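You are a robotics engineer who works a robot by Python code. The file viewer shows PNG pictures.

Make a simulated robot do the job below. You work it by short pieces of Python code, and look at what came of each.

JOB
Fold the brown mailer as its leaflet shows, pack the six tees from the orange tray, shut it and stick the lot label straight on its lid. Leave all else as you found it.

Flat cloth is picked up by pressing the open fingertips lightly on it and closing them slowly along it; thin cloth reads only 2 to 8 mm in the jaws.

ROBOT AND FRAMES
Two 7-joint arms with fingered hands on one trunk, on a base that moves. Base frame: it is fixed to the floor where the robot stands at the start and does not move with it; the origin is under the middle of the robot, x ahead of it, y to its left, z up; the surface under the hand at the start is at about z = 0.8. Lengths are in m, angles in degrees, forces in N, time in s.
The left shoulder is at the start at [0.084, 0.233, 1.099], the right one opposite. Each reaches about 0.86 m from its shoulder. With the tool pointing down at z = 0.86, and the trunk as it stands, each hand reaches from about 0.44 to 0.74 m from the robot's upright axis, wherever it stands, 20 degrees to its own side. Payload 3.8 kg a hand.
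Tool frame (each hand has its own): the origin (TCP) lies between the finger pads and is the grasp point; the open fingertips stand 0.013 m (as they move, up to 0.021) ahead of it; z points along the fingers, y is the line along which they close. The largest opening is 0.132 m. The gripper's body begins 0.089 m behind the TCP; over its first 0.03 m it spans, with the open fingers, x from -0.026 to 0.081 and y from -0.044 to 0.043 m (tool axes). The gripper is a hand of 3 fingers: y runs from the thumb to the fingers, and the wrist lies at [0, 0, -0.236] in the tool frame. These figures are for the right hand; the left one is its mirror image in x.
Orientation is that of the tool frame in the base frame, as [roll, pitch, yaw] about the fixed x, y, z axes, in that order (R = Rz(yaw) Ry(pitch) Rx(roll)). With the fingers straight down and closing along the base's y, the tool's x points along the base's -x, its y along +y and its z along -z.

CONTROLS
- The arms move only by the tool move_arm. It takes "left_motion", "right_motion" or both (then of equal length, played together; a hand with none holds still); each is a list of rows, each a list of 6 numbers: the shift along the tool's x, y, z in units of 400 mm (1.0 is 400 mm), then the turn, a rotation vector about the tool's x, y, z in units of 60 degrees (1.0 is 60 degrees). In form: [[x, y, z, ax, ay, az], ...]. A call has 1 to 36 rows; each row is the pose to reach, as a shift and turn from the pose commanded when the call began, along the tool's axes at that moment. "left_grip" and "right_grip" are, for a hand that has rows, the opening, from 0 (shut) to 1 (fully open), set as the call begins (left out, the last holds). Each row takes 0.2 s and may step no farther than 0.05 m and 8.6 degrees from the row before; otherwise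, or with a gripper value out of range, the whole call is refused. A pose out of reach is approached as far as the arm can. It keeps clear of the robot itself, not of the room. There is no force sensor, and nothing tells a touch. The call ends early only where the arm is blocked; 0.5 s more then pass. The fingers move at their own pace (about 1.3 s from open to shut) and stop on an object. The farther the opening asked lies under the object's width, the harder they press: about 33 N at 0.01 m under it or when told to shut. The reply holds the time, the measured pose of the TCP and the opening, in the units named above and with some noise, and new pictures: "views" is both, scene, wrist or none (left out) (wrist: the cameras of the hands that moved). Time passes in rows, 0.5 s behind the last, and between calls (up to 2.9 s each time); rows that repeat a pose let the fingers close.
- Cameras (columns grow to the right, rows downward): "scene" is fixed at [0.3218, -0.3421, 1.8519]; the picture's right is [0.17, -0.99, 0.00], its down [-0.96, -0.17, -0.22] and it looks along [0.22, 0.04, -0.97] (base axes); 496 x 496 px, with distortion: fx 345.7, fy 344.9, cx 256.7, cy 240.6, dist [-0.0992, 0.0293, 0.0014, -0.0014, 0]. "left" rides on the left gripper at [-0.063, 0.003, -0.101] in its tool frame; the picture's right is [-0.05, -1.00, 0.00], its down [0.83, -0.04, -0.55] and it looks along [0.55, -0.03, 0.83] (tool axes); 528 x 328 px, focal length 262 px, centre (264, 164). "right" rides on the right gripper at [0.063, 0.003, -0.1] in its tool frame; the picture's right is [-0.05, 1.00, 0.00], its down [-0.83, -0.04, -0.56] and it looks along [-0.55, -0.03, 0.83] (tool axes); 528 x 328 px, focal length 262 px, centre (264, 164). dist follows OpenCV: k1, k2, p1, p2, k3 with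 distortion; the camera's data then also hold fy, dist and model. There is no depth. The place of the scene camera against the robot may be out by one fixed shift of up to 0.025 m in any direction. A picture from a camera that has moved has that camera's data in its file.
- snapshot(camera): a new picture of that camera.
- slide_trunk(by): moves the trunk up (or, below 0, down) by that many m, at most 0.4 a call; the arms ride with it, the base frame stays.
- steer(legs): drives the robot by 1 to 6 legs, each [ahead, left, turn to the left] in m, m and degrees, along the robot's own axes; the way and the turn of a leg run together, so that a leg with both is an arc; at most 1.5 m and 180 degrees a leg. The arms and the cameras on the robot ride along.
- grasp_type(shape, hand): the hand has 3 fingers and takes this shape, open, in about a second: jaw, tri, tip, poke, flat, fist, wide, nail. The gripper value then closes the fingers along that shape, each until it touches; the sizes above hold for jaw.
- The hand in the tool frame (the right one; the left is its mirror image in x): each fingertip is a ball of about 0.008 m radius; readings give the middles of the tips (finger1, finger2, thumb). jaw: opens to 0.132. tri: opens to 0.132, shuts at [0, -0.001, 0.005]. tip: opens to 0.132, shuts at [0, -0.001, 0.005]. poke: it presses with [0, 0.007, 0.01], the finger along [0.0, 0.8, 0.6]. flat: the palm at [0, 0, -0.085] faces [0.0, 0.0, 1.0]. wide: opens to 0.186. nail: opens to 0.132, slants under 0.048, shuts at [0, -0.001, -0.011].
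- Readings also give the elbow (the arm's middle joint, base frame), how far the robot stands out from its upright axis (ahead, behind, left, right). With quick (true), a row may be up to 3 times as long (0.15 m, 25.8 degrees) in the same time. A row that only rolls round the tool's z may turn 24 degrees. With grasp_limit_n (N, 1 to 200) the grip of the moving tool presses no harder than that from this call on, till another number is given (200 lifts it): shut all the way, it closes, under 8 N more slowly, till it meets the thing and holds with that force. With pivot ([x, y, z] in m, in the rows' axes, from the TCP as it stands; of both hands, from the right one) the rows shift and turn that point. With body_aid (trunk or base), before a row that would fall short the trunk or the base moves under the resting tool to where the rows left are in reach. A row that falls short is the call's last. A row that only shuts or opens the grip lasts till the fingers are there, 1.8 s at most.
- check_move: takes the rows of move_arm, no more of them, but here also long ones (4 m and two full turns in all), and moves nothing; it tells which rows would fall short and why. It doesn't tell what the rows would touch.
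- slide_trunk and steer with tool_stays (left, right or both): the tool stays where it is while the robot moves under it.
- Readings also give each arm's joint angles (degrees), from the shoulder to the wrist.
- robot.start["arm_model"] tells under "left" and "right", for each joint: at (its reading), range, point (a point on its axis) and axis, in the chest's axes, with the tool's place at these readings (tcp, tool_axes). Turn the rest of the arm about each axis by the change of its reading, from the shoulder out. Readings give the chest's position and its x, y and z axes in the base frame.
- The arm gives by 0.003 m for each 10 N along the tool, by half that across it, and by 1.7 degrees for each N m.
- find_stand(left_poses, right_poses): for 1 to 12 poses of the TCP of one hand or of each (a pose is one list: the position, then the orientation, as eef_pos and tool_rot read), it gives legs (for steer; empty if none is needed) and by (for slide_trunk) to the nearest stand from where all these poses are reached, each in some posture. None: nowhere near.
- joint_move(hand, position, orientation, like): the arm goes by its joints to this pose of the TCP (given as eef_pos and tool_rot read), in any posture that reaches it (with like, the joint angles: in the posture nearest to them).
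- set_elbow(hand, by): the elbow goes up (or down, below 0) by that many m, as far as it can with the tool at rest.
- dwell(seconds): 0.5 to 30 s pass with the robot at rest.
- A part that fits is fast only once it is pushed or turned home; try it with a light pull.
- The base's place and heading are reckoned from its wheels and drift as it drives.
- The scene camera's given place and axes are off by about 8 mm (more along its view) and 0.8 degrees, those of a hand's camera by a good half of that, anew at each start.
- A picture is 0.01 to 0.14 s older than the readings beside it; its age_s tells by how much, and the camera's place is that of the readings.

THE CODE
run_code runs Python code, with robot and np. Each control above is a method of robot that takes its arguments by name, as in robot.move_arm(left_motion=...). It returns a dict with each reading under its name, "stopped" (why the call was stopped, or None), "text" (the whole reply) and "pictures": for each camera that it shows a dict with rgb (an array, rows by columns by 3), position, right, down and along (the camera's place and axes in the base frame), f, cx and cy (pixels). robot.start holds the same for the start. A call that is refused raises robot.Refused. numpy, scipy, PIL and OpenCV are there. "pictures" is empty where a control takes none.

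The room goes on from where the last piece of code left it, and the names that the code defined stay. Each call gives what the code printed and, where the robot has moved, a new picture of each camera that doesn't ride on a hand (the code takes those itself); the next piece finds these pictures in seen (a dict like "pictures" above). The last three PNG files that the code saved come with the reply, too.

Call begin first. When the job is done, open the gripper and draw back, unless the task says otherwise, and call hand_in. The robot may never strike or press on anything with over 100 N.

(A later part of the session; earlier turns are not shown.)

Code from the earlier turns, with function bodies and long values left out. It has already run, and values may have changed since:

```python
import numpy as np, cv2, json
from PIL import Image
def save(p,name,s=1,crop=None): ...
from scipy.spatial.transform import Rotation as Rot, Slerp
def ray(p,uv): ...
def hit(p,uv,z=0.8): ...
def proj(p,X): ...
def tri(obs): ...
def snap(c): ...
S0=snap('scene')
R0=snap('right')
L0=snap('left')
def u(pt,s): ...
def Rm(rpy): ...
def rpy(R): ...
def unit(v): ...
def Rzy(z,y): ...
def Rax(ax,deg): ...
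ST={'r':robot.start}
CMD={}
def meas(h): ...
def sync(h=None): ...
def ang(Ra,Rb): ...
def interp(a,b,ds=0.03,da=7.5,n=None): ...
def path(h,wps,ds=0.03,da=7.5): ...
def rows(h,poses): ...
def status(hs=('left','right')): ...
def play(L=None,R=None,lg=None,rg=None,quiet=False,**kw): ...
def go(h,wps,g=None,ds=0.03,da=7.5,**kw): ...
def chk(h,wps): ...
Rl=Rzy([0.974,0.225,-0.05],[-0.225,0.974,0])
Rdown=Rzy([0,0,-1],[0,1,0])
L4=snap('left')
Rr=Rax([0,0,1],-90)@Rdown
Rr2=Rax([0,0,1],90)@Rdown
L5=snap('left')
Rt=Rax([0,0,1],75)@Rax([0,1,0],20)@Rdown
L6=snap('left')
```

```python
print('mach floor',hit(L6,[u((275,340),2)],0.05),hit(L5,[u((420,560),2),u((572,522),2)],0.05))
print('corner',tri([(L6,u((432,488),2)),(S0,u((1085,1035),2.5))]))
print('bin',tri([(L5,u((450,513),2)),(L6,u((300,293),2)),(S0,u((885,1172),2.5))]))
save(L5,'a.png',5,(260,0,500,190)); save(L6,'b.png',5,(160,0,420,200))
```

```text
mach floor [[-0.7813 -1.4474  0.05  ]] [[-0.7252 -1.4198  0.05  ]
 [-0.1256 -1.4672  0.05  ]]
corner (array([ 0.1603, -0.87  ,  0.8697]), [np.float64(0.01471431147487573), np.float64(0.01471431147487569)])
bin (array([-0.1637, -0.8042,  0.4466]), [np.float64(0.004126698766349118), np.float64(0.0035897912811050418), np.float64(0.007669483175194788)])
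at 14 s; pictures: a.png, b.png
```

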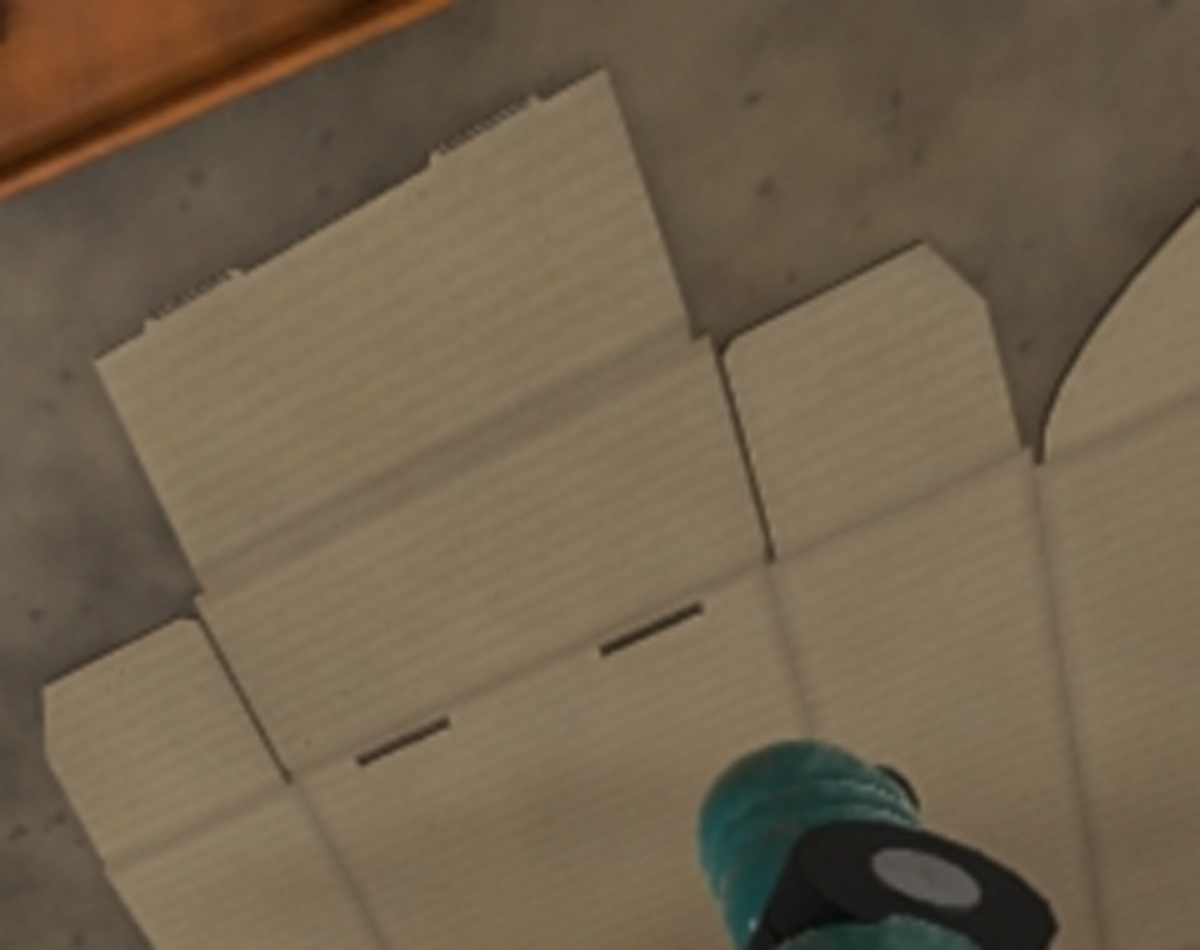

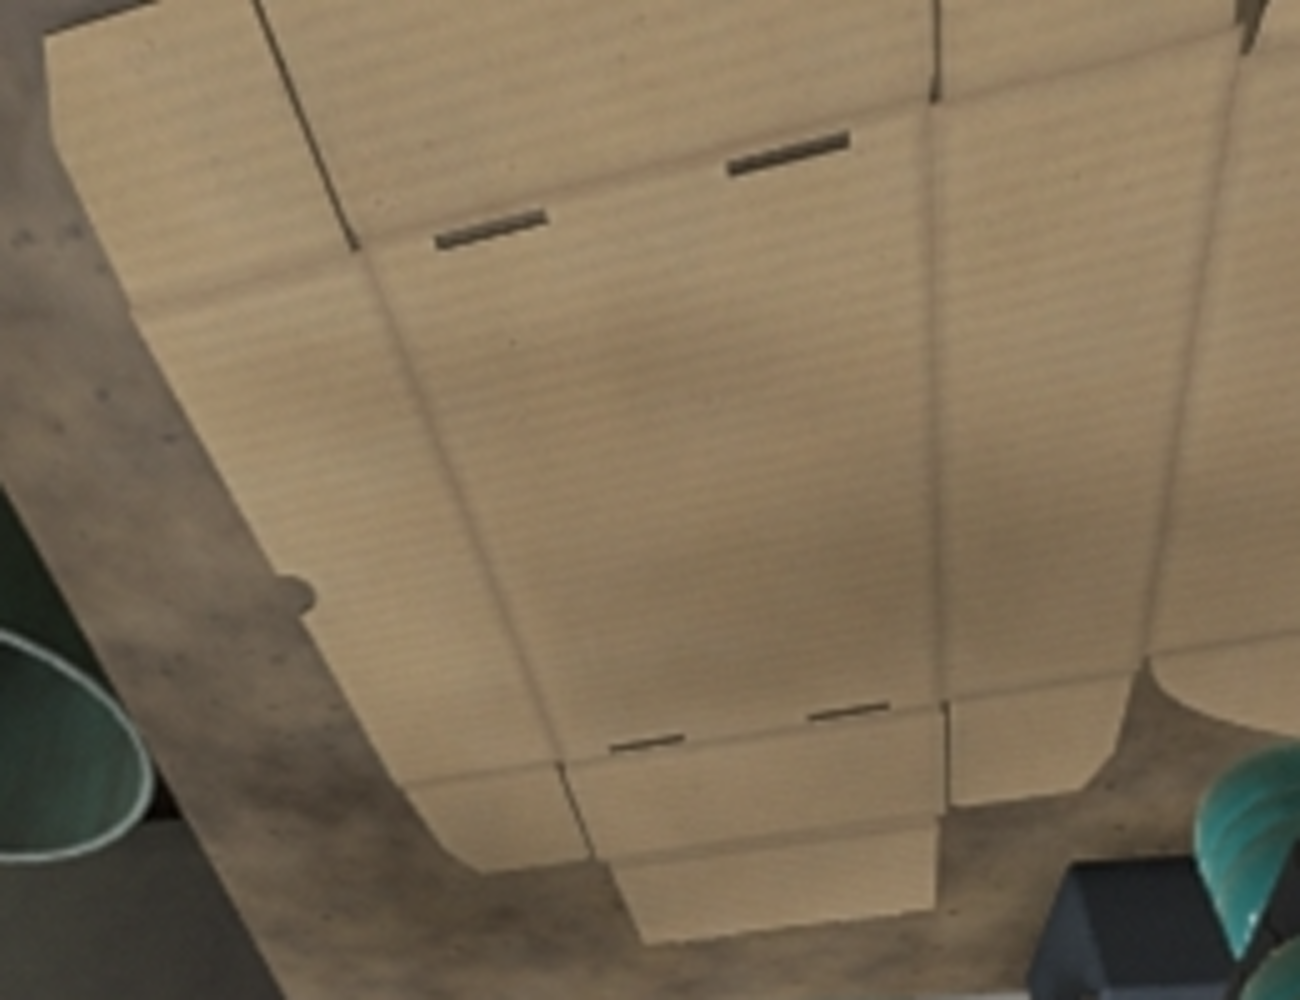

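```python
AM=robot.start['arm_model']
def chest(r=None):
    r=r or ST['r']; return np.array(r['chest position']),np.array(r['chest axes']).T
def fk(h,q,ch=None,full=False):
    m=AM[h];R=np.eye(3);t=np.zeros(3);pts=[];axs=[]
    for i in range(7):
        p=np.array(m['point'][i]);a=np.array(m['axis'][i])
        pts.append(R@p+t);axs.append(R@a)
        Ri=Rax(a,q[i]-m['at'][i]); t=R@(p-Ri@p)+t; R=R@Ri
    P=R@np.array(m['tcp'])+t; T=R@np.array(m['tool_axes']).T
    c,C=ch or chest()
    if full: return c+C@P,C@T,np.array(pts)@C.T+c,np.array(axs)@C.T
    return c+C@P,C@T
for h in ['left','right']:
    o=fk(h,ST['r'][h+'_joint angles'],full=True);print(o[0],meas(h)[0],ang(o[1],meas(h)[1]));print(o[2])
go('left',[([0.42,0.15,1.05],Rdown)])
go('right',[([0.40,-0.22,1.05],Rdown)])
print(ST['r']['stands out'])
```

```text
[ 0.4999 -0.1506  1.0993] [ 0.4999 -0.1499  1.1003] 0.14040500832553401
[[ 0.0564  0.1737  1.0752]
 [ 0.0822  0.2317  1.1024]
 [ 0.165   0.2224  1.1513]
 [ 0.3581  0.1716  1.2607]
 [ 0.4244  0.1034  1.2903]
 [ 0.5207 -0.072   1.3213]
 [ 0.5158 -0.0903  1.2696]]
[ 0.2858 -0.3338  1.0851] [ 0.2859 -0.3339  1.0851] 0.06486565816300437
[[ 0.0564 -0.1741  1.0752]
 [ 0.0667 -0.2423  1.0732]
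 [ 0.0791 -0.3349  1.0981]
 [ 0.128  -0.5429  1.1768]
 [ 0.1883 -0.4888  1.2351]
 [ 0.2858 -0.334   1.3213]
 [ 0.2858 -0.3339  1.2664]]
STOPPED stopped in row 11 (left hand): the arm was blocked; the commanded pose is now the measured one
clock: 17.0
left_eef_pos: [0.4209, 0.1404, 1.0515]
left_tool_rot: [-179.4, -0.1, -178.5]
left_width: 0.1317
left_shape: jaw
left_fingertips: [[-0.0122, 0.0738, 0.0053], [0.0121, 0.074, 0.0048], [0.0002, -0.0757, 0.0039]]
left_joint angles: [137.0, 70.8, -79.7, 112.0, -60.5, 95.0, -15.9]
left_elbow: [0.3071, 0.4188, 1.2465]
right_eef_pos: [0.2855, -0.3343, 1.0849]
right_tool_rot: [179.9, 0.0, 180.0]
right_width: 0.1319
right_shape: jaw
right_fingertips: [[0.0121, 0.0751, 0.0051], [-0.012, 0.0739, 0.0045], [-0.0001, -0.0745, 0.0042]]
right_joint angles: [29.4, 106.5, 42.3, 124.4, -48.7, 114.9, 147.7]
right_elbow: [0.1281, -0.5417, 1.1798]
left joints allow a turn about the tool's z of: [160.0, -200.0]
trunk travel left (down, up): [-0.387, 0.095]
robot x, y, heading: [-0.001, 0.0013, -0.0]
stands out: [0.509, 0.28, 0.48, 0.614]
chest position: [0.0375, -0.0002, 1.085]
chest axes: [[0.9027, 0.0003, -0.4303], [0.0, 1.0, 0.0006], [0.4303, -0.0006, 0.9027]]
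stopped in row 11 (left hand): the arm was blocked; the commanded pose is now the measured one
left pos [0.4209 0.1404 1.0515] rpy [-179.4, -0.1, -178.5] err mm [ 0.9 -9.6  1.5] deg 1.6 w 0.1317 q [137.0, 70.8, -79.7, 112.0, -60.5, 95.0, -15.9] elb [0.3071, 0.4188, 1.2465]
right pos [ 0.3999 -0.2209  1.0492] rpy [179.9, -0.1, 180.0] err mm [-0.1 -0.9 -0.8] deg 0.1 w 0.1319 q [1.2, 141.9, 44.2, 110.4, -44.4, 81.1, 137.9] elb [0.1844, -0.4257, 1.3114]
[0.509, 0.28, 0.48, 0.504]
at 19 s; pictures: scene
```

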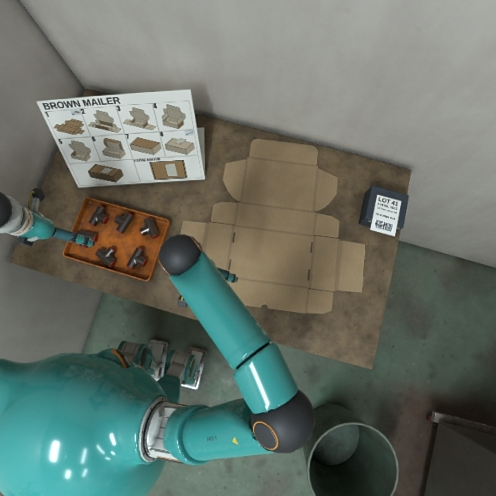

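```python
r=robot.steer(legs=[[0.0,-0.33,0]]);ST['r']=r;sync();print(r['text'])
```

```text
clock: 22.0
left_eef_pos: [0.4195, -0.1904, 1.0499]
left_tool_rot: [-179.4, -0.2, -178.3]
left_width: 0.1317
left_shape: jaw
left_fingertips: [[-0.0122, 0.0738, 0.0053], [0.0121, 0.074, 0.0048], [0.0002, -0.0757, 0.0039]]
left_joint angles: [136.9, 70.8, -79.8, 112.1, -60.4, 94.9, -15.8]
left_elbow: [0.3067, 0.0842, 1.2428]
right_eef_pos: [0.3992, -0.5493, 1.05]
right_tool_rot: [179.8, 0.0, 180.0]
right_width: 0.1319
right_shape: jaw
right_fingertips: [[0.0121, 0.0751, 0.0051], [-0.012, 0.0739, 0.0045], [-0.0001, -0.0745, 0.0042]]
right_joint angles: [1.3, 141.7, 44.1, 110.5, -44.5, 81.0, 138.0]
right_elbow: [0.1836, -0.7538, 1.3123]
trunk travel left (down, up): [-0.387, 0.095]
robot x, y, heading: [-0.0002, -0.3273, -0.1]
stands out: [0.509, 0.28, 0.48, 0.506]
chest position: [0.0364, -0.3294, 1.0876]
chest axes: [[0.903, 0.0013, -0.4296], [-0.0009, 1.0, 0.0011], [0.4296, -0.0006, 0.903]]
at 22 s; pictures: scene
```

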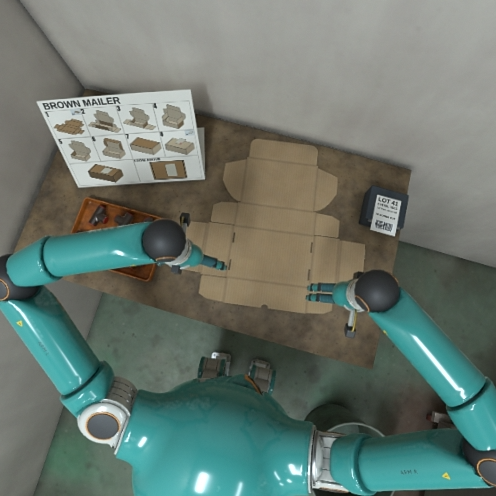

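```python
def Rd(yaw=0,tilt=0,side=0):
    # tool down, yaw about vertical; tilt: fingers toward local +x ; side: fingers toward local +y
    return Rax([0,0,1],yaw)@Rax([0,1,0],-tilt)@Rax([1,0,0],side)@Rdown
def snap(c):
    r=robot.snapshot(camera=c);p=r['pictures'][c];p['cam']=c
    if c!='scene':
        p['tp']=np.array(r[c+'_eef_pos']);p['tR']=Rm(r[c+'_tool_rot']);p['tips']=np.array(r[c+'_fingertips'])
    return p
V=[]
go('left',[([0.45,-0.02,1.08],Rd(0))])
for p,R in [([0.42,-0.45,1.0],Rd(20,-15)),([0.5,-0.42,0.95],Rd(45,-10)),([0.5,-0.42,1.02],Rd(90,-20)),([0.56,-0.42,1.0],Rd(135,-20)),([0.6,-0.40,1.0],Rd(180,-20)),([0.62,-0.42,0.93],Rd(180,0)),([0.55,-0.45,1.08],Rd(180,-35))]:
    t=chk('right',[(p,R)])
    if not t.startswith('every'): print(t);continue
    go('right',[(p,R)]);V.append(snap('right'))
print(len(V))
def mont(ps,name,cols=2,s=1.0):
    ims=[cv2.resize(p['rgb'] if isinstance(p,dict) else p,None,fx=s,fy=s,interpolation=cv2.INTER_CUBIC) for p in ps]
    H=max(i.shape[0] for i in ims);W=max(i.shape[1] for i in ims)
    rws=(len(ims)+cols-1)//cols;o=np.zeros((H*rws,W*cols,3),np.uint8)
    for k,i in enumerate(ims): o[k//cols*H:k//cols*H+i.shape[0],k%cols*W:k%cols*W+i.shape[1]]=i
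    Image.fromarray(o).save(name)
mont(V,'a.png',3,0.8)
```

```text
left pos [ 0.4502 -0.0185  1.0806] rpy [180.0, 0.1, -179.9] err mm [0.2 1.5 0.6] deg 0.1 w 0.1317 q [132.9, 89.9, -78.3, 102.8, -64.9, 106.3, -44.3] elb [0.2348, 0.1645, 1.2213]
right hand would fall short: row 2 (row 2: joint 2 at its end (1 is at the shoulder); short by 0.054 m and 12.0 degrees; another posture of the arm reaches the last pose; with body_aid the robot looks for a place from which the rows are in reach)
right fingertips at the last pose, as now bent (base frame): [[0.382, -0.384, 0.997], [0.404, -0.376, 0.991], [0.444, -0.52, 0.996]]
right hand would fall short: row 1, 2 (row 1: joint 2 at its end (1 is at the shoulder); short by 0.026 m and 6.0 degrees; another posture of the arm reaches the last pose; with body_aid the robot looks for a place from which the rows are in reach)
right fingertips at the last pose, as now bent (base frame): [[0.438, -0.376, 0.946], [0.455, -0.359, 0.942], [0.552, -0.473, 0.945]]
right hand would fall short: row 2, 3, 4 (row 2: joint 2 at its end (1 is at the shoulder); short by 0.037 m and 19.0 degrees; another posture of the arm reaches the last pose; with body_aid the robot looks for a place from which the rows are in reach)
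right fingertips at the last pose, as now bent (base frame): [[0.426, -0.432, 1.018], [0.426, -0.41, 1.01], [0.575, -0.421, 1.015]]
right hand would fall short: row 2, 3, 4, 5, 6 (row 2: joint 2 at its end (1 is at the shoulder); short by 0.018 m and 12.0 degrees; another posture of the arm reaches the last pose; with body_aid the robot looks for a place from which the rows are in reach)
right fingertips at the last pose, as now bent (base frame): [[0.517, -0.481, 0.999], [0.501, -0.465, 0.99], [0.614, -0.367, 0.995]]
right hand would fall short: row 2, 3, 4, 5, 6, 7, 8 (row 2: joint 2, 7 at its end (1 is at the shoulder); short by 0.007 m and 4.0 degrees; another posture of the arm reaches the last pose; with body_aid the robot looks for a place from which the rows are in reach)
right fingertips at the last pose, as now bent (base frame): [[0.613, -0.473, 0.999], [0.59, -0.473, 0.99], [0.601, -0.324, 0.995]]
right hand would fall short: row 3, 4, 5, 6, 7, 8 (row 3: joint 2 at its end (1 is at the shoulder); short by 0.016 m and 11.0 degrees; another posture of the arm reaches the last pose; with body_aid the robot looks for a place from which the rows are in reach)
right fingertips at the last pose, as now bent (base frame): [[0.632, -0.493, 0.924], [0.608, -0.493, 0.924], [0.62, -0.344, 0.925]]
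right hand would fall short: row 3, 4, 5, 6, 7, 8 (row 3: joint 2, 7 at its end (1 is at the shoulder); short by 0.017 m and 15.0 degrees; another posture of the arm reaches the last pose; with body_aid the robot looks for a place from which the rows are in reach)
right fingertips at the last pose, as now bent (base frame): [[0.562, -0.523, 1.082], [0.543, -0.523, 1.068], [0.552, -0.374, 1.076]]
0
Traceback (most recent call last):
  File "code12", line 23, in <module>
    mont(V,'a.png',3,0.8)
    ~~~~^^^^^^^^^^^^^^^^^
  File "code12", line 19, in mont
    H=max(i.shape[0] for i in ims);W=max(i.shape[1] for i in ims)
ValueError: max() iterable argument is empty
at 24 s; pictures: scene
```

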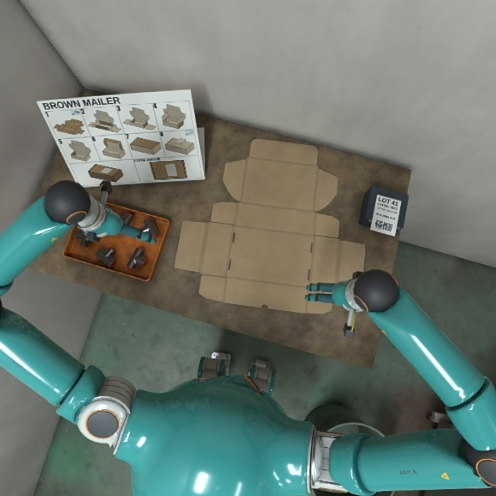

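```python
from scipy.optimize import least_squares
def ik(h,p,R,q0,ch=None,wq=1e-4,iters=60):
    lim=np.array(AM[h]['range']);q=np.array(q0,float)
    for it in range(iters):
        P,T,pts,axs=fk(h,q,ch,True)
        e=np.r_[p-P,0.3*Rot.from_matrix(R@T.T).as_rotvec()]
        if np.linalg.norm(e)<2e-4:break
        J=np.vstack([np.cross(axs,P-pts).T,0.3*axs.T])
        free=np.ones(7,bool)
        for k in range(3):
            Jf=J*free;dq=np.degrees(Jf.T@np.linalg.solve(Jf@Jf.T+wq*np.eye(6),e))
            bad=((q<=lim[:,0]+1.01)&(dq<0))|((q>=lim[:,1]-1.01)&(dq>0))
            if not bad.any():break
            free&=~bad
        dq*=min(1,20/max(abs(dq).max(),1e-9));q=np.clip(q+dq,lim[:,0]+1,lim[:,1]-1)
    return q,np.linalg.norm(e)
def sols(h,p,R,n=40,ch=None):
    lim=np.array(AM[h]['range']);out=[];rng=np.random.default_rng(0)
    for i in range(n):
        q,e=ik(h,np.array(p),R,lim[:,0]+(lim[:,1]-lim[:,0])*rng.uniform(.1,.9,7),ch)
        if e<5e-4: out.append((min((q-lim[:,0]).min(),(lim[:,1]-q).min()),q,fk(h,q,ch,True)[2][3]))
    out.sort(key=lambda x:-x[0]);return out
for yaw in [180,90,0]:
    print(yaw)
    for m,q,e in sols('right',[0.5,-0.48,0.95],Rd(yaw))[:10]: print(round(m),np.round(q),e)
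```

```text
180
34 [134.  65. -97. 103. -69.  81. -29.] [ 0.3338 -0.7256  1.2243]
28 [ 142.   64. -110.  103.  -63.   74.  -32.] [ 0.325  -0.7124  1.2553]
24 [120.  65. -78. 103. -76.  91. -26.] [ 0.3459 -0.7361  1.1759]
14 [107.  61. -60. 102. -83. 101. -24.] [ 0.3569 -0.7352  1.1243]
13 [ 107.   61.  -60.  102.   97. -102.  157.] [ 0.3571 -0.735   1.1233]
8 [ 102.   58.  -52.  102.   93. -107.  157.] [ 0.3618 -0.73    1.098 ]
7 [ 101.   58.  -51.  102.   93. -108.  157.] [ 0.3622 -0.7294  1.0952]
4 [ 163.   51. -143.  102.  140.  -56.  133.] [ 0.2962 -0.6414  1.3341]
4 [ 99.  56. -46. 102. -89. 111. -23.] [ 0.3648 -0.7245  1.0797]
4 [  98.   56.  -46.  102.   90. -111.  157.] [ 0.365  -0.724   1.0781]
90
32 [ 138.   65. -103.  103.  -66.   77.   60.] [ 0.3296 -0.7199  1.2394]
14 [ 156.   57. -131.  102.  -51.   63.   50.] [ 0.3078 -0.6751  1.3064]
13 [ 157.   57. -132.  102.  -50.   62.   50.] [ 0.3066 -0.6721  1.3095]
5 [163. -18. 142. 102.  67.  77. -38.] [ 0.2519 -0.3226  1.2422]
4 [163. -18. 143. 102.  67.  77. -38.] [ 0.2519 -0.3231  1.2432]
4 [ 99.  56. -46. 102. -89. 111.  67.] [ 0.3646 -0.7249  1.0808]
4 [ 164.   51. -143.  102.  -40.   56.   42.] [ 0.2956 -0.6393  1.3354]
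3 [ 97.  55. -44. 102. -90. 112.  67.] [ 0.3658 -0.7222  1.0734]
2 [  97.   55.  -44.  102.   89. -113. -113.] [ 0.366  -0.7215  1.0716]
2 [  97.   54.  -43.  102.   89. -113. -113.] [ 0.3664 -0.7206  1.0692]
0
29 [126.  66. -87. 103. 107. -86. -27.] [ 0.3405 -0.7327  1.1982]
23 [118.  65. -75. 103. 103. -92. -25.] [ 0.3477 -0.7367  1.168 ]
13 [ 157.   57. -131.  102.  130.  -62.  -40.] [ 0.3074 -0.6738  1.3077]
11 [ 159.   55. -135.  102.  -48.   60.  138.] [ 0.304  -0.6646  1.3163]
11 [105.  60. -56. 102. -85. 104. 157.] [ 0.3594 -0.7331  1.1115]
5 [ 163.  -18.  141.  102. -113.  -78. -128.] [ 0.2523 -0.3211  1.239 ]
4 [  99.   56.  -46.  102.   91. -111.  -23.] [ 0.3648 -0.7246  1.0799]
3 [164. -17. 144. 102.  66.  76.  53.] [ 0.2515 -0.3254  1.2477]
3 [  98.   55.  -44.  102.   90. -112.  -23.] [ 0.3657 -0.7224  1.0739]
2 [  97.   55.  -44.  102.   90. -113.  -23.] [ 0.3659 -0.7219  1.0725]
at 24 s; pictures: none, as the robot has not moved
```

```python
def jm(h,p,R,like=None):
    a=dict(hand=h,position=list(map(float,p)),orientation=list(map(float,rpy(R))))
    if like is not None:a['like']=list(map(float,like))
    r=robot.joint_move(**a);ST['r']=r
    if r['stopped']: print(r['text']);sync(h)
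    else: CMD[h]=(np.array(p,float),R)
    status([h]);return not r['stopped']
jm('right',[0.48,-0.52,1.05],Rd(90),[138,65,-103,103,-66,77,60])
V=[]
for p,R in [([0.5,-0.42,1.02],Rd(90,-20)),([0.45,-0.42,0.97],Rd(45,-10)),([0.56,-0.42,1.0],Rd(135,-20)),([0.6,-0.40,1.0],Rd(180,-20)),([0.62,-0.42,0.93],Rd(180,0)),([0.62,-0.45,1.06],Rd(180,-35)),([0.52,-0.46,0.92],Rd(120,0))]:
    t=chk('right',[(p,R)])
    if not t.startswith('every'): print(t);continue
    if not go('right',[(p,R)]):break
    V.append(snap('right'))
mont(V,'a.png',3,0.8)
```

```text
right pos [ 0.4807 -0.5204  1.0497] rpy [180.0, 0.1, -89.8] err mm [ 0.7 -0.4 -0.3] deg 0.2 w 0.1319 q [143.8, 72.9, -96.0, 101.0, -60.9, 91.9, 55.5] elb [0.2878, -0.7515, 1.2638]
right pos [ 0.4997 -0.4189  1.021 ] rpy [179.7, -20.3, -89.9] err mm [-0.3  1.1  1. ] deg 0.4 w 0.1319 q [145.5, 42.8, -101.2, 85.5, -64.4, 99.4, 65.4] elb [0.3555, -0.5947, 1.2704]
Traceback (most recent call last):
  File "code14", line 15, in <module>
    V.append(snap('right'))
             ~~~~^^^^^^^^^
  File "code12", line 8, in snap
    p['tp']=np.array(r[c+'_eef_pos']);p['tR']=Rm(r[c+'_tool_rot']);p['tips']=np.array(r[c+'_fingertips'])
                     ~^^^^^^^^^^^^^^
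KeyError: 'right_eef_pos'
at 31 s; pictures: scene
```

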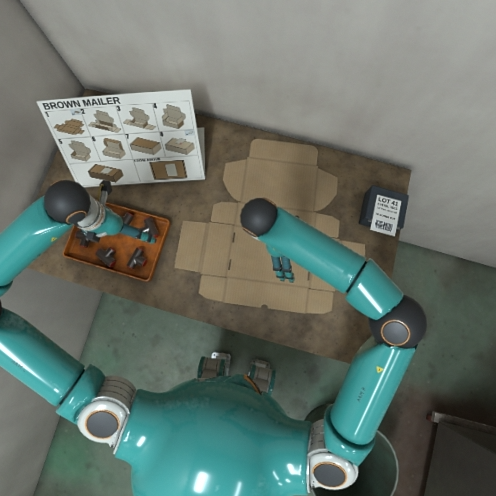

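```python
def snap(c):
    r=robot.snapshot(camera=c);p=r['pictures'][c];p['cam']=c
    if c!='scene': p['tp'],p['tR']=meas(c);p['tips']=np.array(ST['r'][c+'_fingertips'])
    return p
print(robot.snapshot(camera='right').keys())
V=[snap('right')]
for p,R in [([0.45,-0.42,0.97],Rd(45,-10)),([0.56,-0.42,1.0],Rd(135,-20)),([0.6,-0.40,1.0],Rd(180,-20)),([0.62,-0.42,0.93],Rd(180,0)),([0.62,-0.45,1.06],Rd(180,-35)),([0.52,-0.46,0.92],Rd(120,0))]:
    t=chk('right',[(p,R)])
    if not t.startswith('every'): print(t);continue
    if not go('right',[(p,R)]):break
    V.append(snap('right'))
go('right',[([0.48,-0.68,1.05],Rd(150))])
for p,R in [([0.5,-0.28,1.02],Rd(90,20)),([0.55,-0.3,1.0],Rd(45,20)),([0.6,-0.32,1.0],Rd(0,20)),([0.6,-0.3,0.93],Rd(0,0)),([0.6,-0.3,1.06],Rd(-20,35)),([0.55,-0.34,0.97],Rd(-60,20)),([0.5,-0.28,0.92],Rd(60,0))]:
    t=chk('left',[(p,R)])
    if not t.startswith('every'): print(t);continue
    if not go('left',[(p,R)]):break
    V.append(snap('left'))
go('left',[([0.45,-0.02,1.08],Rd(0))])
S1=snap('scene')
mont(V,'a.png',3,0.8)
```

```text
dict_keys(['stopped', 'text', 'taken', 'pictures'])
right pos [ 0.4487 -0.4201  0.9695] rpy [179.9, -10.0, -135.1] err mm [-1.3 -0.1 -0.5] deg 0.2 w 0.1319 q [144.3, 52.4, -105.3, 100.1, -55.9, 83.4, 112.1] elb [0.3437, -0.6506, 1.2698]
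right pos [ 0.5604 -0.4199  0.9995] rpy [179.9, -20.1, -44.8] err mm [ 0.4  0.1 -0.5] deg 0.2 w 0.1319 q [141.1, 47.2, -98.1, 89.9, -79.6, 89.0, 23.1] elb [0.3594, -0.6243, 1.2521]
right pos [ 0.6009 -0.4004  1.0018] rpy [179.8, -19.9, 0.3] err mm [ 0.9 -0.4  1.8] deg 0.3 w 0.1319 q [134.9, 51.8, -92.2, 89.4, -84.2, 77.3, -23.9] elb [0.3667, -0.6552, 1.2338]
right pos [ 0.6189 -0.419   0.9281] rpy [-180.0, -0.1, 0.2] err mm [-1.1  1.  -1.9] deg 0.2 w 0.1319 q [125.3, 42.2, -91.1, 63.3, -71.8, 86.3, -43.9] elb [0.3937, -0.6184, 1.1728]
right pos [ 0.62   -0.4497  1.0594] rpy [-179.8, -35.3, 0.1] err mm [ 0.   0.3 -0.6] deg 0.4 w 0.1319 q [139.8, 62.9, -93.2, 100.2, -95.4, 72.9, -20.5] elb [0.3316, -0.7064, 1.2531]
right pos [ 0.519  -0.4596  0.919 ] rpy [179.9, -0.1, -60.2] err mm [-1.   0.4 -1. ] deg 0.2 w 0.1319 q [128.9, 59.9, -96.6, 97.6, -71.3, 78.4, 31.4] elb [0.3523, -0.7018, 1.2061]
right pos [ 0.4792 -0.6802  1.0499] rpy [-179.9, -0.1, -30.1] err mm [-0.8 -0.2 -0.1] deg 0.2 w 0.1319 q [136.0, 91.6, -90.1, 97.4, -67.9, 100.9, -24.4] elb [0.2272, -0.8279, 1.2186]
left pos [ 0.4994 -0.2788  1.0213] rpy [179.9, 20.1, -89.8] err mm [-0.6  1.2  1.3] deg 0.3 w 0.1317 q [142.4, 37.0, -94.6, 79.7, -66.6, 103.6, 68.1] elb [0.367, -0.0928, 1.2522]
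left pos [ 0.5503 -0.2976  1.0009] rpy [180.0, 20.1, -135.3] err mm [0.3 2.4 0.9] deg 0.3 w 0.1317 q [138.4, 38.3, -91.1, 84.0, -81.5, 93.9, 27.1] elb [0.3746, -0.0801, 1.2399]
left pos [ 0.601  -0.318   1.0017] rpy [180.0, 19.8, 179.9] err mm [1.  2.  1.7] deg 0.2 w 0.1317 q [133.9, 42.2, -86.9, 82.2, -86.3, 81.6, -21.0] elb [0.3801, -0.0522, 1.2197]
left pos [ 0.5994 -0.2979  0.9316] rpy [-180.0, -0.3, -180.0] err mm [-0.6  2.1  1.6] deg 0.3 w 0.1317 q [125.2, 35.8, -85.7, 62.2, -74.7, 89.2, -37.3] elb [0.3984, -0.076, 1.1633]
left pos [ 0.601  -0.2976  1.0611] rpy [-179.9, 35.2, 160.2] err mm [1.  2.4 1.1] deg 0.3 w 0.1317 q [134.6, 56.6, -82.5, 99.1, -94.5, 71.1, -33.7] elb [0.3555, 0.0227, 1.2302]
left pos [ 0.5504 -0.3367  0.9709] rpy [179.7, 20.1, 119.5] err mm [0.4 3.3 0.9] deg 0.5 w 0.1317 q [123.9, 50.5, -79.0, 93.1, -79.0, 71.2, -79.9] elb [0.3802, 0.0015, 1.1775]
left pos [ 0.5005 -0.2774  0.9208] rpy [-179.9, -0.1, -119.8] err mm [0.5 2.6 0.8] deg 0.2 w 0.1317 q [132.0, 49.7, -94.5, 96.1, -70.1, 78.4, 40.6] elb [0.3778, -0.0086, 1.2074]
left pos [ 0.4498 -0.0178  1.0809] rpy [-179.9, -0.3, 179.8] err mm [-0.2  2.2  0.9] deg 0.4 w 0.1317 q [135.1, 90.1, -81.2, 102.8, -64.3, 105.6, -45.1] elb [0.2321, 0.1671, 1.2267]
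at 62 s; pictures: scene, a.png
```

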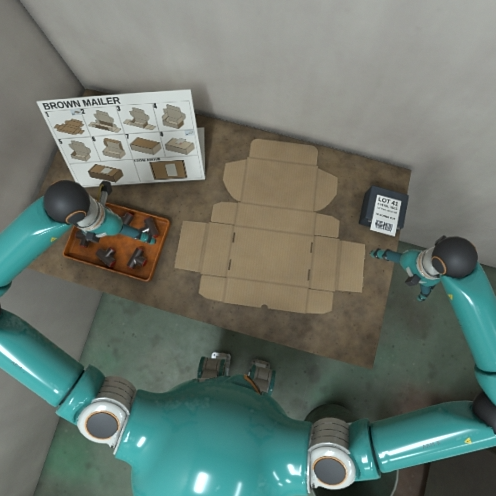

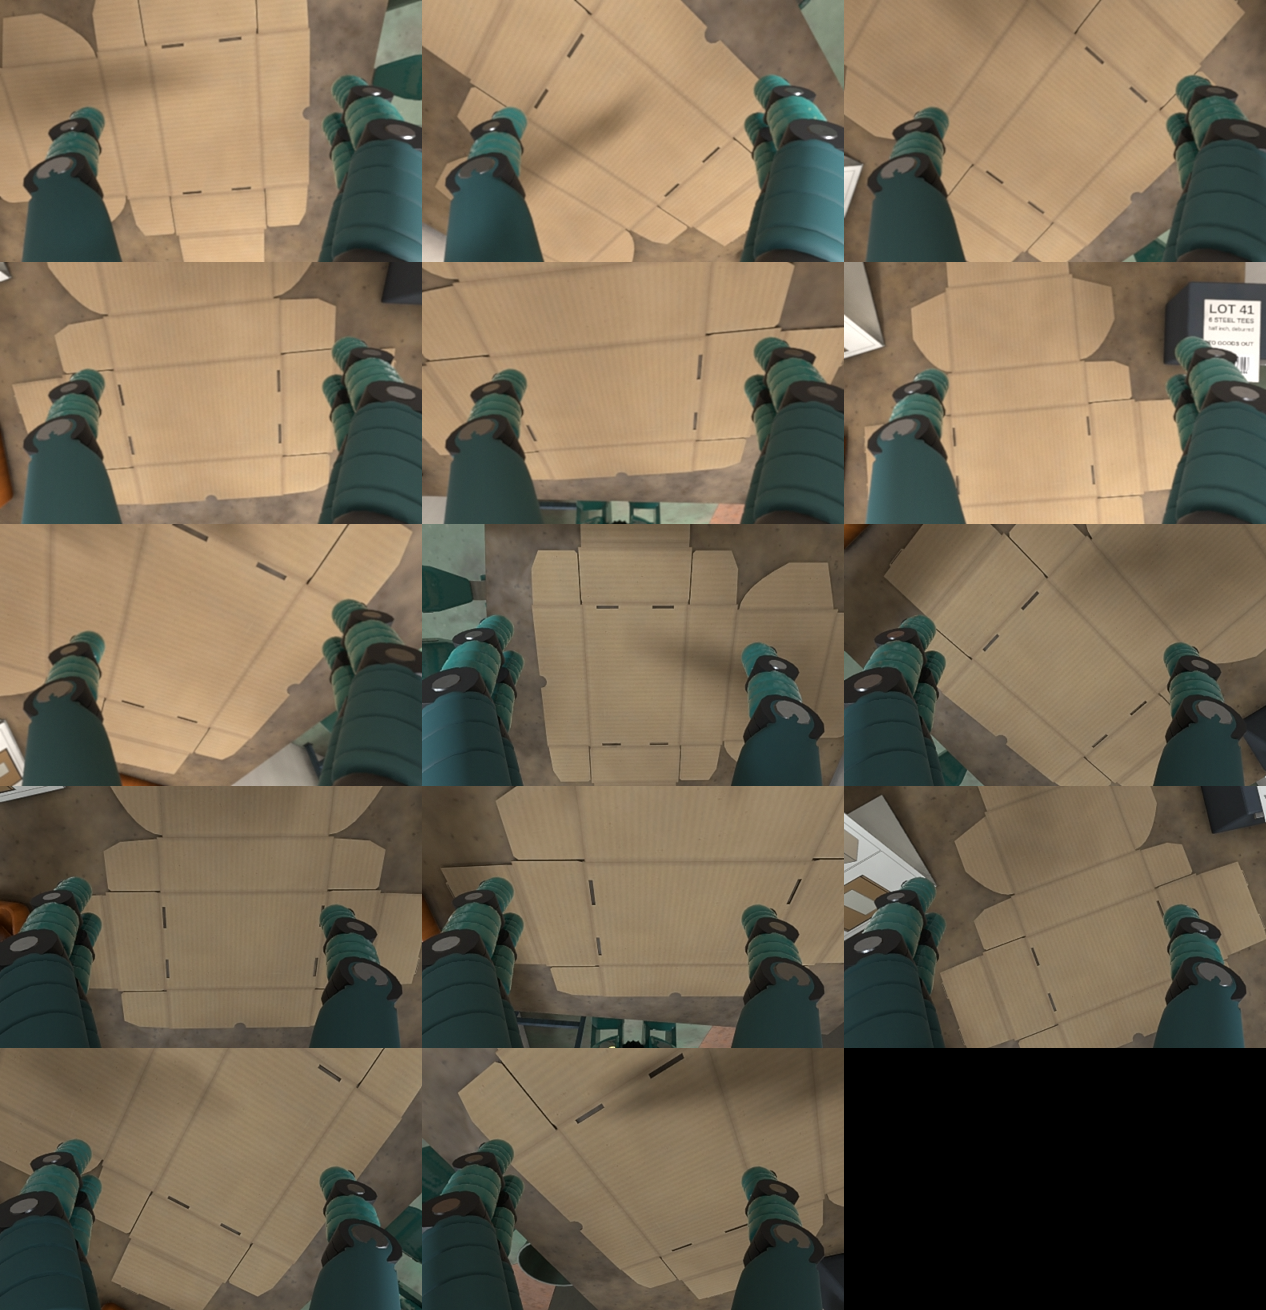

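```python
def rect(p,x0,x1,y0,y1,z=0.8,res=0.001):
    xs=np.arange(x1,x0,-res);ys=np.arange(y1,y0,-res)
    X,Y=np.meshgrid(xs,ys,indexing='ij');P=np.stack([X.ravel(),Y.ravel(),np.full(X.size,z)],1)
    Q=P-p['position'];c=np.stack([Q@p['right'],Q@p['down'],Q@p['along']],1)
    a=c[:,0]/c[:,2];b=c[:,1]/c[:,2]
    if 'dist' in p:
        k1,k2,p1,p2,k3=p['dist'];r2=a*a+b*b;f=1+k1*r2+k2*r2*r2
        a,b=a*f+2*p1*a*b+p2*(r2+2*a*a),b*f+p1*(r2+2*b*b)+2*p2*a*b
    U=(a*p['f']+p['cx']);W=(b*p.get('fy',p['f'])+p['cy']);U[c[:,2]<0.01]=-99
    return cv2.remap(p['rgb'],U.reshape(X.shape).astype('f4'),W.reshape(X.shape).astype('f4'),cv2.INTER_CUBIC)
sl0=hit(R0,[u((633,305),2),u((633,383),2),u((355,329),2),u((380,403),2)]);print(sl0)
obs=[]
for vi,p in enumerate(V):
    g=cv2.cvtColor(p['rgb'],cv2.COLOR_RGB2GRAY).astype('f4');bg=cv2.medianBlur(g.astype('u1'),21).astype('f4');d=1-g/(bg+1)
    n,lab,st,cen=cv2.connectedComponentsWithStats((d>0.17).astype('u1'))
    for k in range(1,n):
        if st[k,4]<12 or st[k,4]>700:continue
        m=cv2.dilate((lab==k).astype('u1'),np.ones((3,3)))>0;yy,xx=np.nonzero(m);w=np.clip(d[m],0,None)
        if xx.min()<1 or yy.min()<1 or xx.max()>526 or yy.max()>326: continue
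        X=hit(p,np.c_[xx,yy]);c=(X*w[:,None]).sum(0)/w.sum();L=np.ptp(X[:,0]);Wd=np.ptp(X[:,1])
        j=np.argmin(np.linalg.norm(sl0-c,axis=1))
        if np.linalg.norm(sl0[j]-c)<0.016 and 0.027<L<0.042 and Wd<0.015:
            obs.append((vi,j,proj(p,c)[0]));print(vi,j,c[:2],round(L,4),round(Wd,4))
```

```text
[[ 0.4592 -0.2535  0.8   ]
 [ 0.5458 -0.2485  0.8   ]
 [ 0.4711 -0.4968  0.8   ]
 [ 0.558  -0.493   0.8   ]]
0 2 [ 0.4724 -0.5016] 0.0358 0.008
0 3 [ 0.5585 -0.4971] 0.0357 0.0081
0 0 [ 0.459  -0.2568] 0.0365 0.0089
0 1 [ 0.546  -0.2525] 0.0361 0.009
1 2 [ 0.4719 -0.4983] 0.0365 0.0087
1 3 [ 0.5579 -0.4939] 0.0366 0.0087
1 0 [ 0.4588 -0.2541] 0.0369 0.0102
1 1 [ 0.5456 -0.2495] 0.0376 0.0111
2 3 [ 0.5611 -0.4975] 0.0361 0.0084
2 2 [ 0.4747 -0.5022] 0.0372 0.0088
2 1 [ 0.5482 -0.2532] 0.0374 0.0101
2 0 [ 0.4619 -0.2573] 0.0371 0.0105
3 3 [ 0.5645 -0.4968] 0.0359 0.0083
3 1 [ 0.5518 -0.2533] 0.0363 0.0089
3 2 [ 0.4782 -0.5015] 0.0365 0.0076
3 0 [ 0.4657 -0.2574] 0.0351 0.009
4 3 [ 0.5635 -0.4969] 0.035 0.0082
4 2 [ 0.4774 -0.5014] 0.0355 0.0086
4 0 [ 0.4642 -0.2571] 0.0351 0.0094
5 3 [ 0.5637 -0.4978] 0.0358 0.0082
5 1 [ 0.5514 -0.2542] 0.0363 0.0087
5 2 [ 0.4776 -0.5023] 0.0353 0.0081
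6 2 [ 0.4747 -0.5012] 0.0353 0.008
6 1 [ 0.547 -0.256] 0.0361 0.0105
6 0 [ 0.462  -0.2599] 0.0363 0.0108
7 0 [ 0.4625 -0.2591] 0.0363 0.008
7 1 [ 0.5497 -0.2545] 0.0357 0.0079
7 3 [ 0.5634 -0.5002] 0.0373 0.0082
7 2 [ 0.4767 -0.5048] 0.0369 0.0082
8 1 [ 0.5466 -0.2537] 0.037 0.0093
8 0 [ 0.4599 -0.2582] 0.0375 0.0089
8 3 [ 0.56   -0.4992] 0.0376 0.0101
8 2 [ 0.4731 -0.5038] 0.0374 0.0106
9 1 [ 0.544  -0.2504] 0.0362 0.0075
9 2 [ 0.4707 -0.5022] 0.0368 0.0094
9 0 [ 0.4566 -0.2551] 0.0352 0.008
10 3 [ 0.5559 -0.5   ] 0.0366 0.0095
10 1 [ 0.5414 -0.2504] 0.0358 0.0084
10 0 [ 0.4529 -0.2551] 0.038 0.0087
11 3 [ 0.5606 -0.4955] 0.0348 0.0093
11 1 [ 0.5443 -0.2501] 0.0372 0.0097
11 0 [ 0.4579 -0.2548] 0.0374 0.0096
12 2 [ 0.4727 -0.4974] 0.0376 0.0088
12 1 [ 0.5464 -0.2462] 0.0373 0.0092
12 0 [ 0.459  -0.2508] 0.0374 0.0097
13 1 [ 0.5465 -0.2544] 0.0362 0.0085
13 0 [ 0.4586 -0.2594] 0.0371 0.0084
13 3 [ 0.5599 -0.5023] 0.0361 0.01
13 2 [ 0.473  -0.5071] 0.0379 0.0102
at 62 s; pictures: none, as the robot has not moved
```

```python
def corr(p,x):
    q=dict(p);C=np.stack([p['right'],p['down'],p['along']],1);U_,_,Vt=np.linalg.svd(C);C=U_@Vt
    q['position']=p['position']+C@x[:3];C2=C@Rot.from_rotvec(x[3:6]).as_matrix()
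    q['right'],q['down'],q['along']=C2.T;return q
def res(x):
    cal={'left':x[:6],'right':x[6:12]};P=np.c_[x[12:20].reshape(4,2),np.full(4,x[20])];dv=x[21:].reshape(-1,6)
    Q=[corr(corr(p,cal[p['cam']]),dv[i]) for i,p in enumerate(V)]
    r=[(proj(Q[vi],P[j])[0]-uv)/0.4 for vi,j,uv in obs]
    pr=np.r_[[0.004]*3,[0.007]*3]
    return np.r_[np.ravel(r),x[:6]/pr,x[6:12]/pr,(dv/np.r_[[0.0006]*3,[0.002]*3]).ravel()]
x0=np.r_[np.zeros(12),sl0[:,:2].ravel(),0.8,np.zeros(6*len(V))]
s=least_squares(res,x0,x_scale=0.001);x=s.x
cov=np.linalg.inv(s.jac.T@s.jac);sd=np.sqrt(np.diag(cov))
print(x[:6],x[6:12],x[12:21]);print(sd[:21]);print(np.std(s.fun[:2*len(obs)]),np.std(s.fun[-6*len(V):]))
CAL={'left':x[:6].copy(),'right':x[6:12].copy(),'scene':np.zeros(6)};SL=np.c_[x[12:20].reshape(4,2),np.full(4,x[20])]
VC=[corr(corr(p,CAL[p['cam']]),x[21:].reshape(-1,6)[i]) for i,p in enumerate(V)]
zt=x[20]
Image.fromarray(rect(VC[5],0.33,0.95,-0.78,0.0,zt,0.0006)).save('a.png')
Image.fromarray(rect(VC[11],0.33,0.95,-0.78,0.0,zt,0.0006)).save('b.png')
```

```text
[-0.0003 -0.0046 -0.0013 -0.0021 -0.0003  0.004 ] [-0.0011  0.0031 -0.0025  0.0002 -0.0043 -0.0009] [ 0.4623 -0.2547  0.5488 -0.2504  0.4754 -0.4992  0.5617 -0.4948  0.8029]
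[0.001  0.0011 0.0014 0.0027 0.0028 0.0035 0.001  0.0014 0.0014 0.0034 0.0029 0.0035 0.0006 0.0007 0.0005 0.0007 0.0007 0.001  0.0006 0.0009 0.0016]
0.4047398521829436 0.4122775202916214
at 62 s; pictures: a.png, b.png
```

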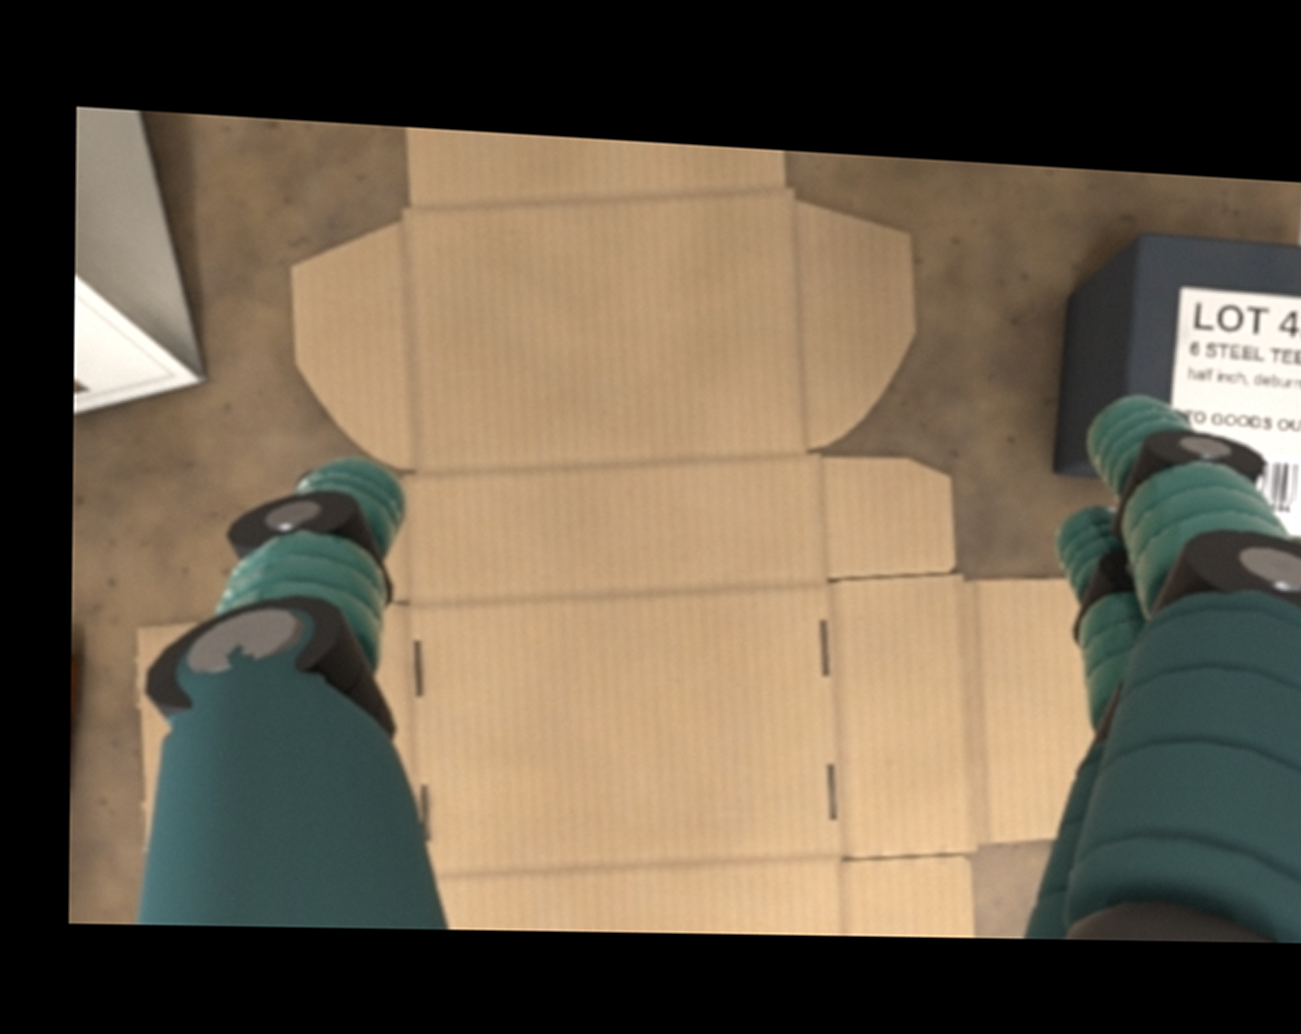

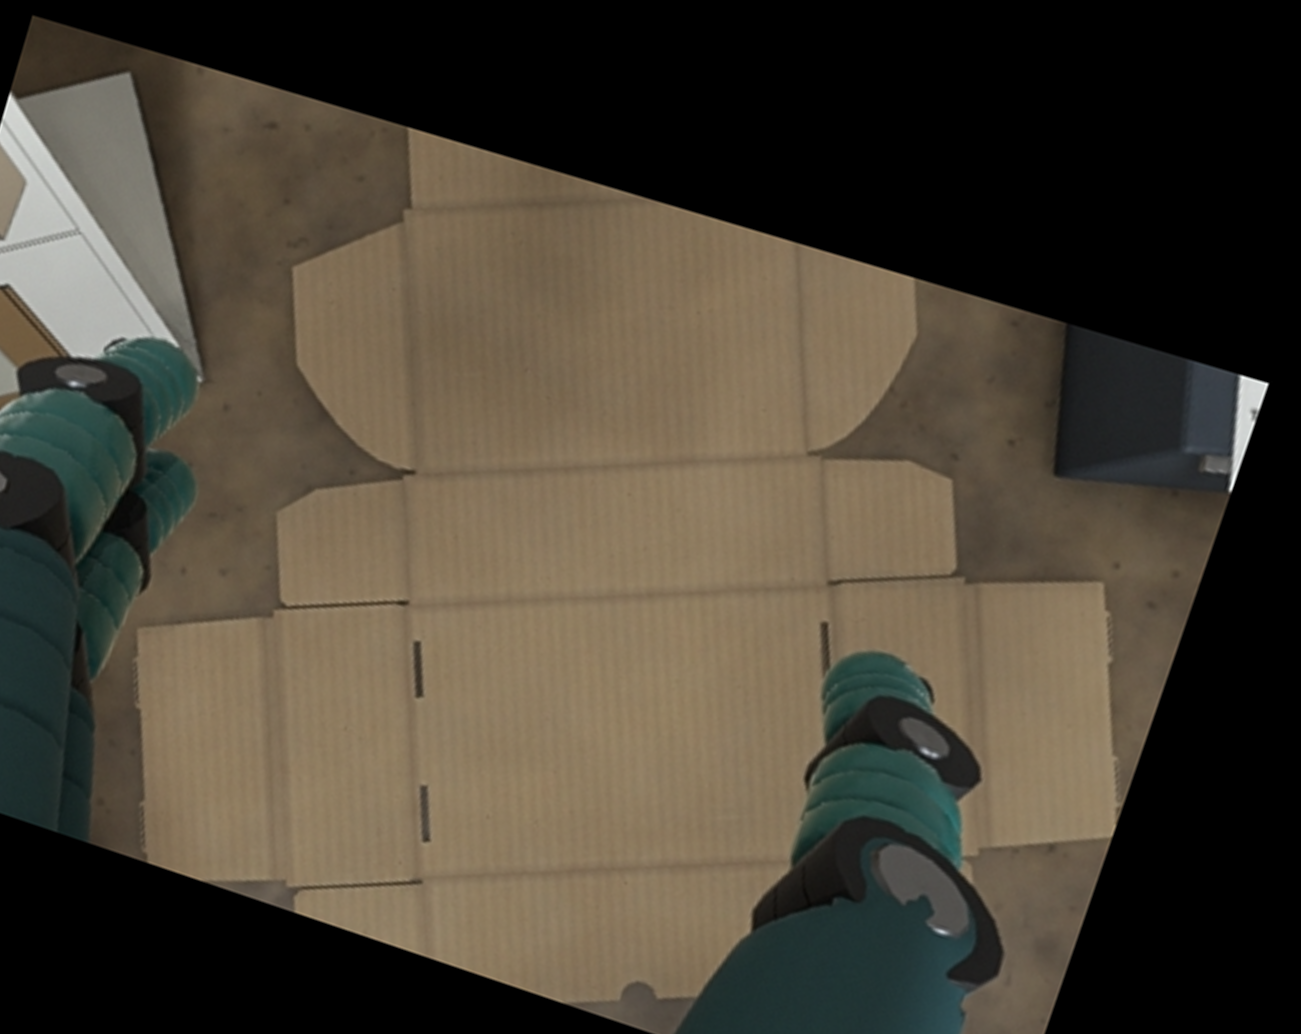

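```python
def warp(p,P,shape):
    Q=P-p['position'];c=np.stack([Q@p['right'],Q@p['down'],Q@p['along']],1)
    a=c[:,0]/c[:,2];b=c[:,1]/c[:,2]
    if 'dist' in p:
        k1,k2,p1,p2,k3=p['dist'];r2=a*a+b*b;f=1+k1*r2+k2*r2*r2
        a,b=a*f+2*p1*a*b+p2*(r2+2*a*a),b*f+p1*(r2+2*b*b)+2*p2*a*b
    U=(a*p['f']+p['cx']);W=(b*p.get('fy',p['f'])+p['cy']);U[c[:,2]<0.01]=-99
    return cv2.remap(p['rgb'],U.reshape(shape).astype('f4'),W.reshape(shape).astype('f4'),cv2.INTER_CUBIC)
BOX=dict(c=np.array([*SL[:,:2].mean(0),0.803]),yaw=3.02)
def B(x,y,z=0): return BOX['c']+Rax([0,0,1],BOX['yaw'])@np.array([x,y,z],float)
def toB(P): return (np.array(P)-BOX['c'])@Rax([0,0,1],BOX['yaw'])
def rectB(p,x0=-0.2,x1=0.42,y0=-0.32,y1=0.32,z=0,res=0.0005):
    xs=np.arange(x1,x0,-res);ys=np.arange(y1,y0,-res)
    X,Y=np.meshgrid(xs,ys,indexing='ij');P=np.stack([X.ravel(),Y.ravel(),np.full(X.size,z)],1)@Rax([0,0,1],BOX['yaw']).T+BOX['c']
    return warp(p,P,X.shape)
acc=0;ws=0
for p in VC:
    im=rectB(p).astype('f4');ok=((im[...,0]>im[...,1]+3)&(im[...,0]>25)).astype('u1')
    ok=cv2.morphologyEx(ok,cv2.MORPH_CLOSE,np.ones((5,5)));ok=cv2.erode(ok,np.ones((21,21)))
    w=cv2.GaussianBlur(ok.astype('f4'),(0,0),4)*ok
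    g=im.mean(2);g/=np.percentile(g[ok>0],70)
    xs=np.arange(0.42,-0.2,-.0005);ys=np.arange(.32,-.32,-.0005);cb=toB(p['position'])
    d2=(xs[:,None]-cb[0])**2+(ys[None]-cb[1])**2+cb[2]**2;w=w*(cb[2]/d2)**4
    acc=acc+g*w;ws=ws+w
mos=np.clip(acc/(ws+1e-9)*190,0,255).astype('u1');Image.fromarray(mos).save('a.png');print(mos.shape)
Image.fromarray(rectB(S1)).save('b.png')
```

```text
(1240, 1280)
at 62 s; pictures: a.png, b.png
```

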